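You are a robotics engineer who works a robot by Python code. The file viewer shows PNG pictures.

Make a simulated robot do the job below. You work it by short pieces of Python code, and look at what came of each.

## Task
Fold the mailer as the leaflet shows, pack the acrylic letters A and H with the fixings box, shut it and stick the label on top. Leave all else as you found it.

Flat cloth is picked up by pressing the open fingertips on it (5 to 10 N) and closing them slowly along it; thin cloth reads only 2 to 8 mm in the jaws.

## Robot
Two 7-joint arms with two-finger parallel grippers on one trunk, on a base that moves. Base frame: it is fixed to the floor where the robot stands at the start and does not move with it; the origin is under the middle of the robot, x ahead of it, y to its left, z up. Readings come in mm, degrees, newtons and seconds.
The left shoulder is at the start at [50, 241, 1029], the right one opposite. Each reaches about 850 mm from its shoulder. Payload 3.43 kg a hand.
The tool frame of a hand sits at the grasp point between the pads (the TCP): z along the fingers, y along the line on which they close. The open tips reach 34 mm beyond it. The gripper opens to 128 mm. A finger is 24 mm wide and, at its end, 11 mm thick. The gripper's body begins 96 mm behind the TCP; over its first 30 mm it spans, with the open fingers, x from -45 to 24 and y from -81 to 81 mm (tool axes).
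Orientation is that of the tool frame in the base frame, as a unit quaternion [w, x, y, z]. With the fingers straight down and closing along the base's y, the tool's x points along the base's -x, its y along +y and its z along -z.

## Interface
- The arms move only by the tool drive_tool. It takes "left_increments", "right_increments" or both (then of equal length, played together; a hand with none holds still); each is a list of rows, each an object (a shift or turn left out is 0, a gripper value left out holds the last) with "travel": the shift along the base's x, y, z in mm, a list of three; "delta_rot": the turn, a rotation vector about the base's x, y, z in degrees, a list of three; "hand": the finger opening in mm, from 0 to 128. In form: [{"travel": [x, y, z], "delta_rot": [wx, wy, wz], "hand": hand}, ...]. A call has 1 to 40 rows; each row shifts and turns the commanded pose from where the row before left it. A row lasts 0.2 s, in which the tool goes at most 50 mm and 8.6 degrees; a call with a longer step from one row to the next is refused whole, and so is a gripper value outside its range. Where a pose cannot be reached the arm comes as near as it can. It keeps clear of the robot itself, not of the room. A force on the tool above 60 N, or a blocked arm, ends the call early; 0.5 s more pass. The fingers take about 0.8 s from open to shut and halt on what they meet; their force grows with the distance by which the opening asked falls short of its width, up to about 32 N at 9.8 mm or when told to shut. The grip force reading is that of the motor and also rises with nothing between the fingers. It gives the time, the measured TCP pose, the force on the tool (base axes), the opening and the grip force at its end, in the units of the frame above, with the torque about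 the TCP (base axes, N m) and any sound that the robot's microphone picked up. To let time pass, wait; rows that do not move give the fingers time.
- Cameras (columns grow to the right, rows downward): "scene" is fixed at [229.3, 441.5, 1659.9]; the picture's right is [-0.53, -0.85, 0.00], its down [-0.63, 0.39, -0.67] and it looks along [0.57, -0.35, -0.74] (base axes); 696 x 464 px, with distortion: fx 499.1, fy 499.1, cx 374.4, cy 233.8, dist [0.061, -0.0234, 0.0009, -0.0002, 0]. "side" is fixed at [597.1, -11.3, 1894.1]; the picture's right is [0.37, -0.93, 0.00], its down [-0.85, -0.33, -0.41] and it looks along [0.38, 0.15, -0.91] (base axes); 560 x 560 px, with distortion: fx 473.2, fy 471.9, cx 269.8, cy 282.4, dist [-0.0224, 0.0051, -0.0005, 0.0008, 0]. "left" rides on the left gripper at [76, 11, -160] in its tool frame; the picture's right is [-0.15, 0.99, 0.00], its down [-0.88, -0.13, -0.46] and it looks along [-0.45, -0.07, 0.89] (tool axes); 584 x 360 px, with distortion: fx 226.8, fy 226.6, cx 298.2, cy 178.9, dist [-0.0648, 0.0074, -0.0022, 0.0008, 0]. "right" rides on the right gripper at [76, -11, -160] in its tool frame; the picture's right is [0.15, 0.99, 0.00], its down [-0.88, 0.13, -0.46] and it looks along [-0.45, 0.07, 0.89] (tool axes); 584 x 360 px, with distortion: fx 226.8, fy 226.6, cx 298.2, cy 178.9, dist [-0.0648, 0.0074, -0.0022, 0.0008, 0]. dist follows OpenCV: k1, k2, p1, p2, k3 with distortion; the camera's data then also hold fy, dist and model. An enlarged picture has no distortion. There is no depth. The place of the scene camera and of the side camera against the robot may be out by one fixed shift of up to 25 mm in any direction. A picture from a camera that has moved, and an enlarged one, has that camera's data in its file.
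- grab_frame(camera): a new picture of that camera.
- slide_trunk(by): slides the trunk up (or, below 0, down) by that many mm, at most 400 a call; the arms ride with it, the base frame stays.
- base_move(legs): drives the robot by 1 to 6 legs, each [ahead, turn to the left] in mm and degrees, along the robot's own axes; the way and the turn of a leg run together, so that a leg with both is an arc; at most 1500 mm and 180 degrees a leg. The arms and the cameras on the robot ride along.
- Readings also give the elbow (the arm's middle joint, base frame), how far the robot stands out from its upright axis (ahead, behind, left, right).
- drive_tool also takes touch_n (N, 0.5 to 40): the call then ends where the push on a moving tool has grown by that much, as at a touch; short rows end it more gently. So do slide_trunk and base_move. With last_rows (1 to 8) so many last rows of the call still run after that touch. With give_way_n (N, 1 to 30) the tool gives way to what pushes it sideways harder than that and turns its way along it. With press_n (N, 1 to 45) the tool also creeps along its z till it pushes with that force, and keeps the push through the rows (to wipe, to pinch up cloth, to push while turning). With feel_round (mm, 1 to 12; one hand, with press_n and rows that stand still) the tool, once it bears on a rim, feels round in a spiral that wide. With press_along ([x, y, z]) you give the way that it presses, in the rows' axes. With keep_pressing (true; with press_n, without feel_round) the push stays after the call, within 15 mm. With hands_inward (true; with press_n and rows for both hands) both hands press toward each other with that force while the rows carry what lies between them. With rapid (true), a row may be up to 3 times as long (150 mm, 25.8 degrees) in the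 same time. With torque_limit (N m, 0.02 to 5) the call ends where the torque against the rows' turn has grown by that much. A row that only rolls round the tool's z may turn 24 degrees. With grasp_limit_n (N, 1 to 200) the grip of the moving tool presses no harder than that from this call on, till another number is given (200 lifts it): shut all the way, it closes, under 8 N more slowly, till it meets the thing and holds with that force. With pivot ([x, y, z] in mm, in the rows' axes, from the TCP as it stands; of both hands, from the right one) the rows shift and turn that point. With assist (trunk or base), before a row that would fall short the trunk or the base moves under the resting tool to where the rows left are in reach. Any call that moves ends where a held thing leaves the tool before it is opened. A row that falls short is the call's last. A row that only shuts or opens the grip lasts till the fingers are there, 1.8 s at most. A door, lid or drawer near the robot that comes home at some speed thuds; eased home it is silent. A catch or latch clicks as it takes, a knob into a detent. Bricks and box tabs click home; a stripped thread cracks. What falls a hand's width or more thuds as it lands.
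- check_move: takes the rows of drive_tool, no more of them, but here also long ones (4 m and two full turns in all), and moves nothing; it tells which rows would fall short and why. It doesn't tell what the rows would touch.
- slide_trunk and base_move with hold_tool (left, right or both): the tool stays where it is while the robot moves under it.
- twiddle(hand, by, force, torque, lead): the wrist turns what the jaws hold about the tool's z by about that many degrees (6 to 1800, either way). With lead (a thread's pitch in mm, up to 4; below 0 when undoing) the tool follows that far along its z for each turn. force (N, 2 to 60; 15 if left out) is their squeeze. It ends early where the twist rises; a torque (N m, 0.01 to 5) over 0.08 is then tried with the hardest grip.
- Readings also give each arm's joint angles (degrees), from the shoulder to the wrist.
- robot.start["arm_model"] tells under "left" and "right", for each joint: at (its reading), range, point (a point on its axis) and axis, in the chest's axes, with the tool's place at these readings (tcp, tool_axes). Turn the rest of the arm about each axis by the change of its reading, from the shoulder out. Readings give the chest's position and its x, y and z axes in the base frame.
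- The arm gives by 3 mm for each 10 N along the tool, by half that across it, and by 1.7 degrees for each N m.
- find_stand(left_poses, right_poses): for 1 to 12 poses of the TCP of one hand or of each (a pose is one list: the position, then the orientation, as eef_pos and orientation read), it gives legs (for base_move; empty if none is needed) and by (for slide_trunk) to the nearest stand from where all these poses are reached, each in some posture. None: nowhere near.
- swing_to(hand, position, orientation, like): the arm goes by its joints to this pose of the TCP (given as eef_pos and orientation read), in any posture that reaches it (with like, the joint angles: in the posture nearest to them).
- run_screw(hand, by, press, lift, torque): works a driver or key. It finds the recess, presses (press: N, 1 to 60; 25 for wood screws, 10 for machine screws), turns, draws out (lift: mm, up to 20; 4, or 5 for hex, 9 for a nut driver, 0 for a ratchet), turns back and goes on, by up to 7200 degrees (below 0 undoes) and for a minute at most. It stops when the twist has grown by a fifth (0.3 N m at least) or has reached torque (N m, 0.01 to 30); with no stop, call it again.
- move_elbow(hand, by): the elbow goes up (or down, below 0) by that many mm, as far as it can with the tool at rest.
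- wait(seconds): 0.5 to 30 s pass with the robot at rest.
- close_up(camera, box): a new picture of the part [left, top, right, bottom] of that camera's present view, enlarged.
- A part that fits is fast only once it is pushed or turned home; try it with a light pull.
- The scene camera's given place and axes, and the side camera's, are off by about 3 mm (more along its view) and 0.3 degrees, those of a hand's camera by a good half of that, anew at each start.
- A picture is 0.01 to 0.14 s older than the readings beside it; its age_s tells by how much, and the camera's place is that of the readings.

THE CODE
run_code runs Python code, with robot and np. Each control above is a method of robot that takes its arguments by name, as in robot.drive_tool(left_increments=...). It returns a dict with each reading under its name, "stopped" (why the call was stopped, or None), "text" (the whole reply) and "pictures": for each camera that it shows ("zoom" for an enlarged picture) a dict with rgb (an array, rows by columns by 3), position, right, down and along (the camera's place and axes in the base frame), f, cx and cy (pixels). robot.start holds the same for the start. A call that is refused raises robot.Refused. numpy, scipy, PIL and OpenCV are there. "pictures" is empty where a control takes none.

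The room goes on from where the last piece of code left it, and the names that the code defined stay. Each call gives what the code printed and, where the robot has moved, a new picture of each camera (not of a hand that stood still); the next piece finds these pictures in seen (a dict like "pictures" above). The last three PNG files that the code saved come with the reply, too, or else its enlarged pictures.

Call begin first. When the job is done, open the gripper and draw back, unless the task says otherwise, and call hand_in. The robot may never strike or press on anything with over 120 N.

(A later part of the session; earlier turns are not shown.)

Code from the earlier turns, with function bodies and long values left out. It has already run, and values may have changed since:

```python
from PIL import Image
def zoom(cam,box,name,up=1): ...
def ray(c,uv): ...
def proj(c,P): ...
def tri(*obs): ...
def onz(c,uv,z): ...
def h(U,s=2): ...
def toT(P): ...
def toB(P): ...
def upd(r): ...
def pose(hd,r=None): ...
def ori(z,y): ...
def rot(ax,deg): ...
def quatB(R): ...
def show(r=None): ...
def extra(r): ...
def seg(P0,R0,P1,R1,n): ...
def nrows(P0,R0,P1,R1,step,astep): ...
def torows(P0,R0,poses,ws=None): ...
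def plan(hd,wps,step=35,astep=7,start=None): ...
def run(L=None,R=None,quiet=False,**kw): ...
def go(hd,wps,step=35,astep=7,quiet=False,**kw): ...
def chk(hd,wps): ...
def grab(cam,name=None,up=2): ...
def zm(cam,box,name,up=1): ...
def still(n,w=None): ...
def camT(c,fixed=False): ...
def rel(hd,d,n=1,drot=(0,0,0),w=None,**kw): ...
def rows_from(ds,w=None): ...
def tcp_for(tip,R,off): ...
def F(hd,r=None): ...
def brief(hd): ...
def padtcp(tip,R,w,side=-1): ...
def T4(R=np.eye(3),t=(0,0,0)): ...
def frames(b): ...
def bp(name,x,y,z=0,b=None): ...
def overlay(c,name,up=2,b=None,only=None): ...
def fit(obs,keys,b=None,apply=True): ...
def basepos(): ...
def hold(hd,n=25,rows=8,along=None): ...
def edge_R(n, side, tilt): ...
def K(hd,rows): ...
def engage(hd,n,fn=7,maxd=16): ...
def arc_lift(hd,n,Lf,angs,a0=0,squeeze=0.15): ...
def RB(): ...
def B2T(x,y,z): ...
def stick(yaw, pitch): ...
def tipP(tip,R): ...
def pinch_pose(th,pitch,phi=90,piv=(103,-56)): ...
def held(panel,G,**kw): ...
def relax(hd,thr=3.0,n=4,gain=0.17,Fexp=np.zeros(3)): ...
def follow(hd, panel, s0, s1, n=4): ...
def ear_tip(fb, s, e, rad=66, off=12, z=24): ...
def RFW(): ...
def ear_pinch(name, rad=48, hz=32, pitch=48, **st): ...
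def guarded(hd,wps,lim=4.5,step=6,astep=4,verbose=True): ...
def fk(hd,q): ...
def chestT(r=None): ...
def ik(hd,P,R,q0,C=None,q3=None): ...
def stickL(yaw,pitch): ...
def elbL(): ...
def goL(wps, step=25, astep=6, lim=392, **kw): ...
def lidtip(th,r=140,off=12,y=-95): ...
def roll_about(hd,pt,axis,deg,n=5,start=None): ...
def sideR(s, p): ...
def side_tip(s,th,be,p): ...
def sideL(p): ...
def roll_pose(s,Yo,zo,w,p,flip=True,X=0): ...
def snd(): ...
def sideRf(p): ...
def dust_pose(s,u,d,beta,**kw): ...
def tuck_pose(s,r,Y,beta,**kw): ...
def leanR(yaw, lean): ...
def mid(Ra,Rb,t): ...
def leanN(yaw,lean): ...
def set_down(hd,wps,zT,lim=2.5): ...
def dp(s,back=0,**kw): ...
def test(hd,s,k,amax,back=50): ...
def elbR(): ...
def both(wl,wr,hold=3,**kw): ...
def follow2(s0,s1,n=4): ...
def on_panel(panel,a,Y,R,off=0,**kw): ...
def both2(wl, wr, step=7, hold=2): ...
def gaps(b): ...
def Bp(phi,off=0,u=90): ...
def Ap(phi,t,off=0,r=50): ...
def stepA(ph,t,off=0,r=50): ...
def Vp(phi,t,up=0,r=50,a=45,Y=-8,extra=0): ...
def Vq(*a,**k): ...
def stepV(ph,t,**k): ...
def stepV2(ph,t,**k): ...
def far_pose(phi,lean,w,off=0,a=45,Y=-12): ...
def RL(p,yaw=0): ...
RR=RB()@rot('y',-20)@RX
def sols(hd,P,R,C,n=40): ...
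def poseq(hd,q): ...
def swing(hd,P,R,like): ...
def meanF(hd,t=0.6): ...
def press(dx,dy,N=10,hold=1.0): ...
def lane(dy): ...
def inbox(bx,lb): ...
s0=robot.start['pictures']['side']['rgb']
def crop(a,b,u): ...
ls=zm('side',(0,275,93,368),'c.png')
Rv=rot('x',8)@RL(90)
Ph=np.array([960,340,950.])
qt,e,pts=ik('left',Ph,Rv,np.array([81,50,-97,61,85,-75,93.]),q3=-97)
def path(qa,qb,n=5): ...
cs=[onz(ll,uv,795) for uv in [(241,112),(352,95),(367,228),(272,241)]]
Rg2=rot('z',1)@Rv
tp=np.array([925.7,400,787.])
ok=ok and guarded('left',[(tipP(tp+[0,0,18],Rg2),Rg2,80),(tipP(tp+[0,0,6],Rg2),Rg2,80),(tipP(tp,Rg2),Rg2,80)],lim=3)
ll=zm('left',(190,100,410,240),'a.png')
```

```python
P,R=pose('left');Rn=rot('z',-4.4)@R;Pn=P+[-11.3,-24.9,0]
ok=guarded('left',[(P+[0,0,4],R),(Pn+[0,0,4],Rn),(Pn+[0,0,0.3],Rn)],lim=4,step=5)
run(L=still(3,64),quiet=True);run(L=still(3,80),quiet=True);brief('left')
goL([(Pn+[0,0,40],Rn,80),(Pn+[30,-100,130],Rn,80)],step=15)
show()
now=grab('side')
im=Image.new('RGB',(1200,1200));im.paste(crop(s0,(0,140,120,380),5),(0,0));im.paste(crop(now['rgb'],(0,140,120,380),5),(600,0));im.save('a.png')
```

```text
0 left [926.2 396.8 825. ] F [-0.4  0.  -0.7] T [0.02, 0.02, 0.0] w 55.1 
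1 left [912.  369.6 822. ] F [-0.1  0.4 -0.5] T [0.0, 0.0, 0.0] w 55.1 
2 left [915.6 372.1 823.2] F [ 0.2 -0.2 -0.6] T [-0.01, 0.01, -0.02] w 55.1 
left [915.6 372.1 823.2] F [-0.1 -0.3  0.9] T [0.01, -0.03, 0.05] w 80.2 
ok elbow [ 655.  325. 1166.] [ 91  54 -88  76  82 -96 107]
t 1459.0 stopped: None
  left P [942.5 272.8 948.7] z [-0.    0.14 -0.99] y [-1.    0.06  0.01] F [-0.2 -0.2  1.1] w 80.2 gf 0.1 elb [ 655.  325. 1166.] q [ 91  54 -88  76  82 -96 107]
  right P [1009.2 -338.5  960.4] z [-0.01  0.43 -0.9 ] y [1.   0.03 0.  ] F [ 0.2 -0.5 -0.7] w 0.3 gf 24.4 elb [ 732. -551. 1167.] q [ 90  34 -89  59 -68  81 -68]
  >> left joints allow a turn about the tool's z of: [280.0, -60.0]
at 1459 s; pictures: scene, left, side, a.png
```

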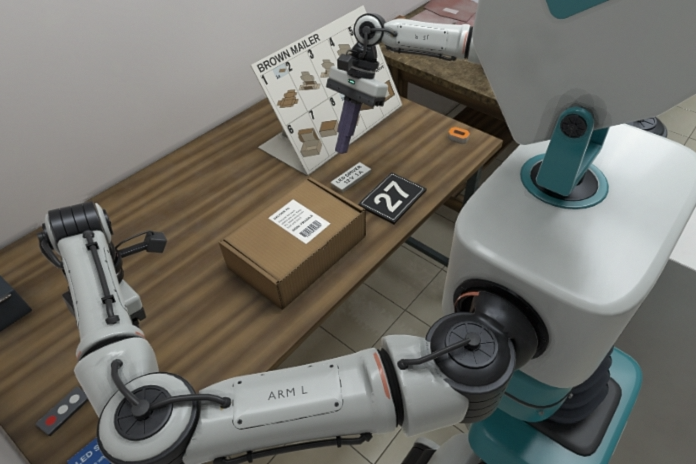

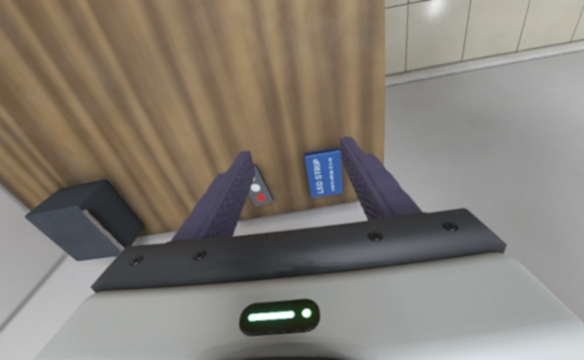

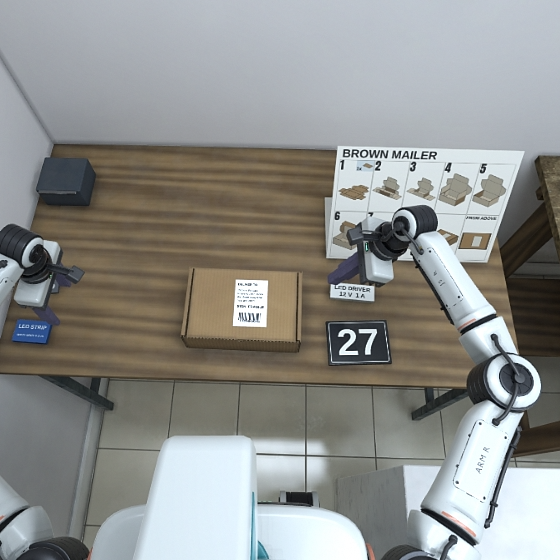

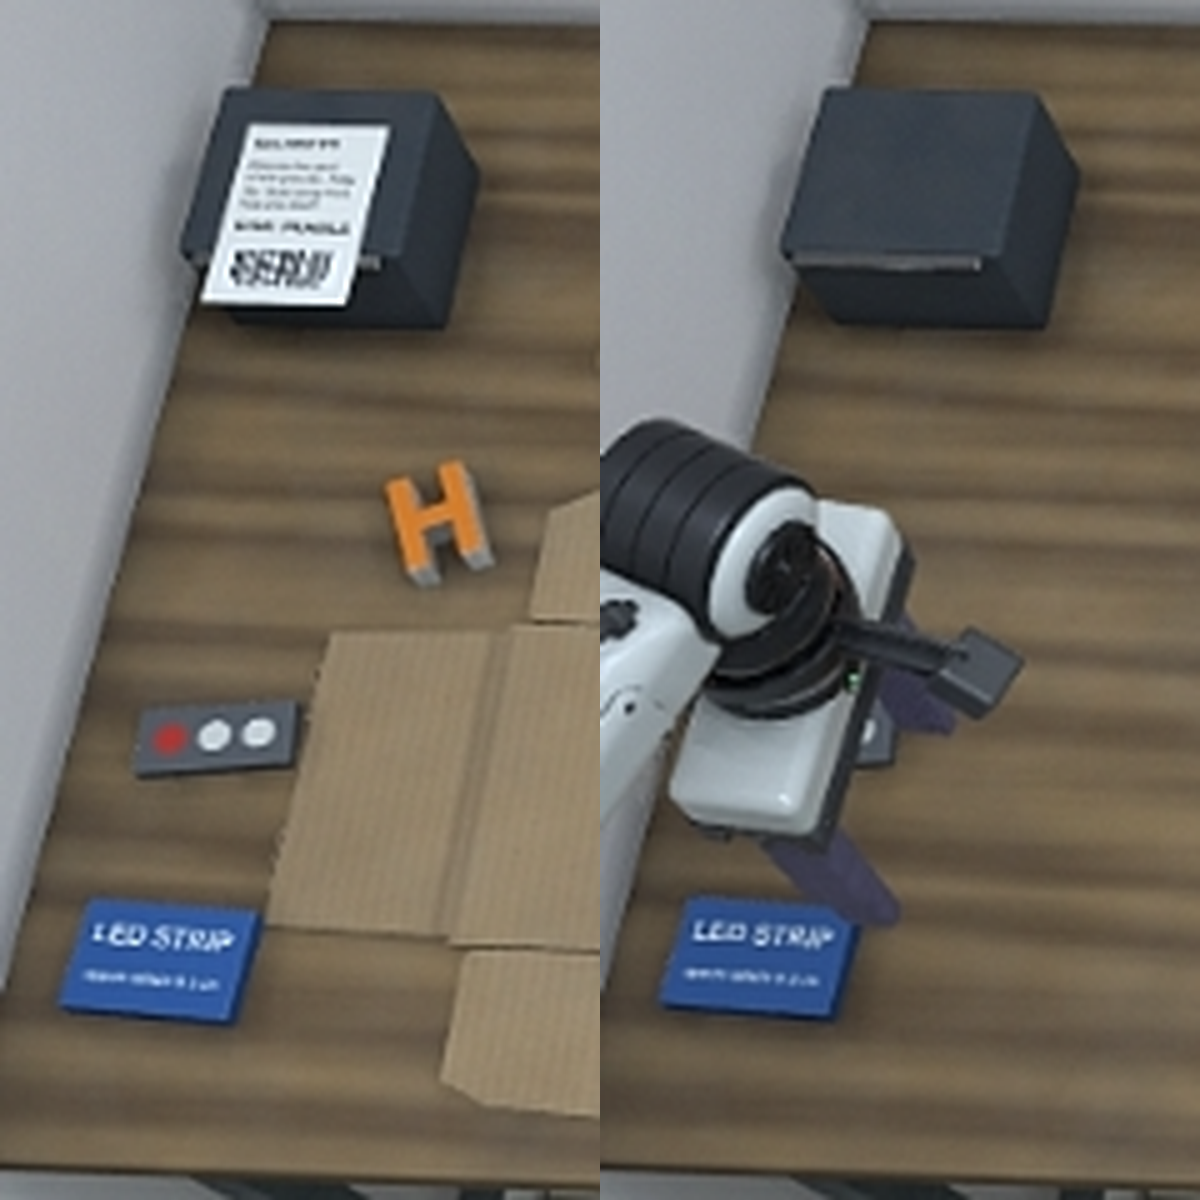

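```python
go('right',[((960,-360,1040),RR,100)],quiet=True)
goL([((960,200,1010),rot('y',-15)@RL(90),100)],step=15)
r=upd(robot.base_move(legs=[[-180,0]]));print(r['stopped']);basepos()
r=upd(robot.wait(seconds=10));snd();show()
now=grab('side')
im=Image.new('RGB',(1120,1040));im.paste(crop(s0,(0,130,560,390),2),(0,0));im.paste(crop(now['rgb'],(0,130,560,390),2),(0,520));im.save('a.png')
sb=zm('side',(170,230,320,380),'b.png')
sc=zm('scene',(195,165,375,315),'c.png')
```

```text
ok elbow [ 642.  341. 1177.] [ 93  57 -80  89  83 -89 122]
None
robot [ 231.9 -153.1] 0.4 chest z 1165.5
t 1475.2 stopped: None
  left P [ 784.   198.7 1012.8] z [ 0.26  0.   -0.96] y [-0.96  0.   -0.26] F [-0.4 -0.2  1.3] w 100.0 gf 0.0 elb [ 465.  337. 1180.] q [ 93  57 -80  90  83 -89 122]
  right P [ 780.3 -360.1 1038. ] z [ 0.34  0.01 -0.94] y [0.94 0.03 0.34] F [-0.  -0.3  0.2] w 100.6 gf 0.0 elb [ 511. -593. 1234.] q [107  44 -96  98 -93  82 -37]
at 1475 s; pictures: scene, right, left, side, a.png, b.png, c.png
```

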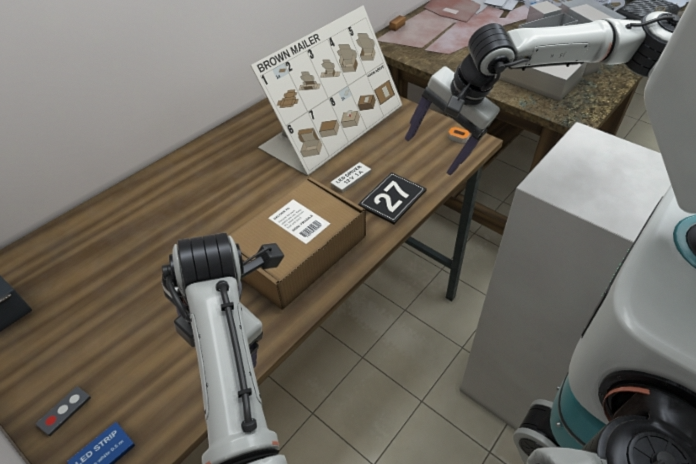

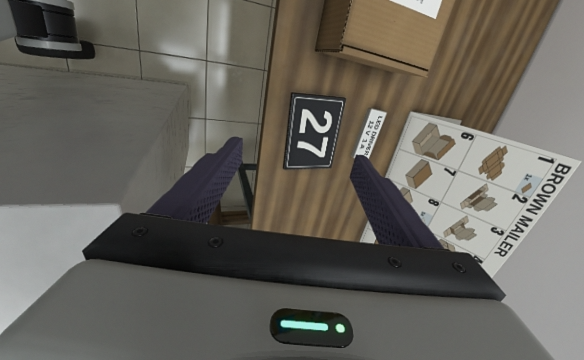

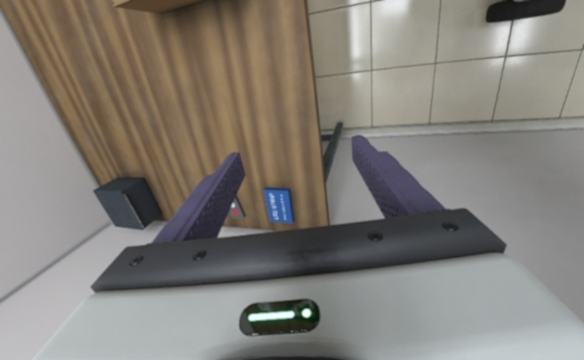

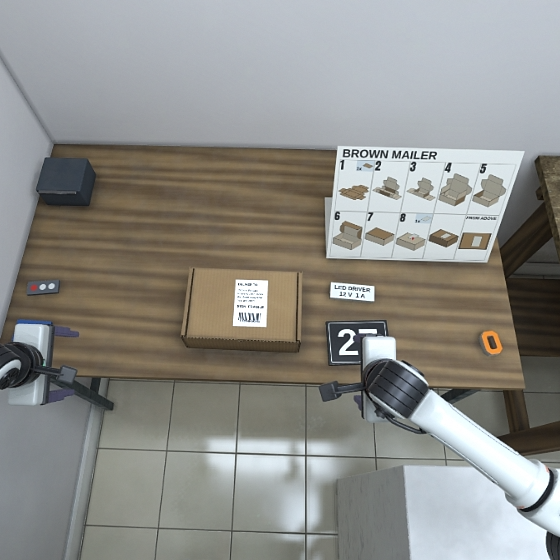

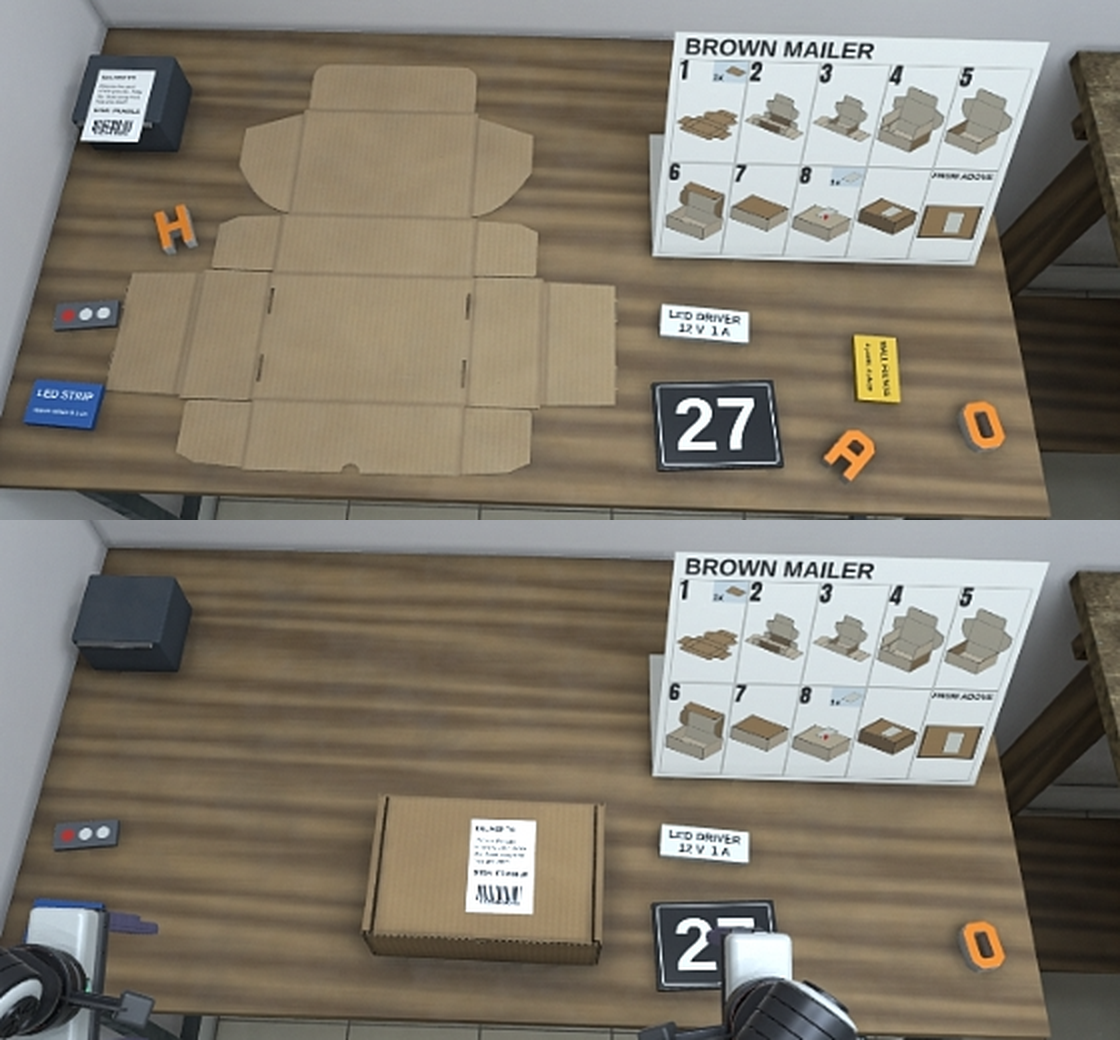

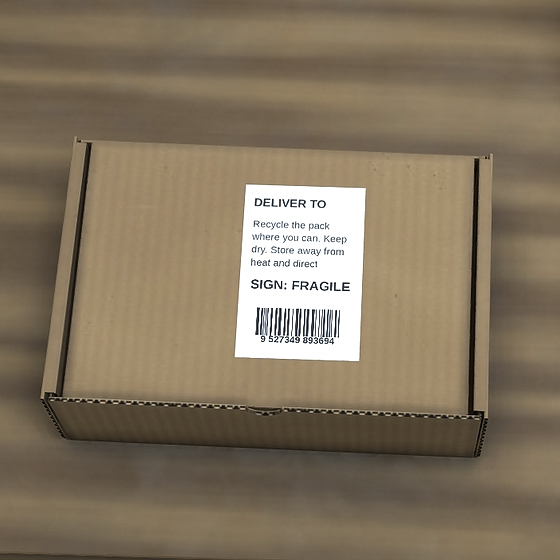

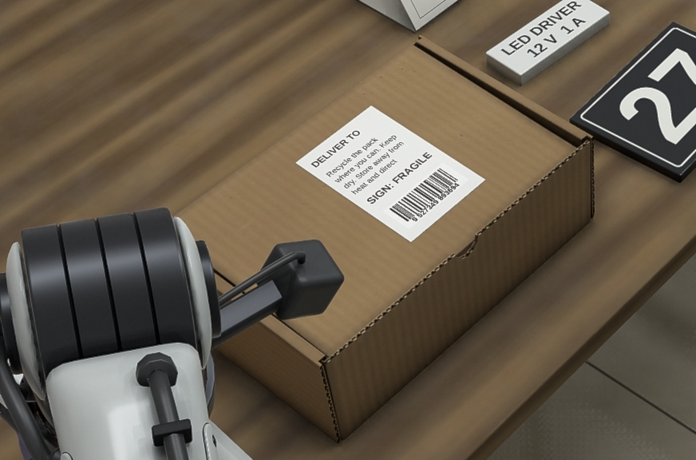

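Request:
hand_in()

```text
Handed in.
```

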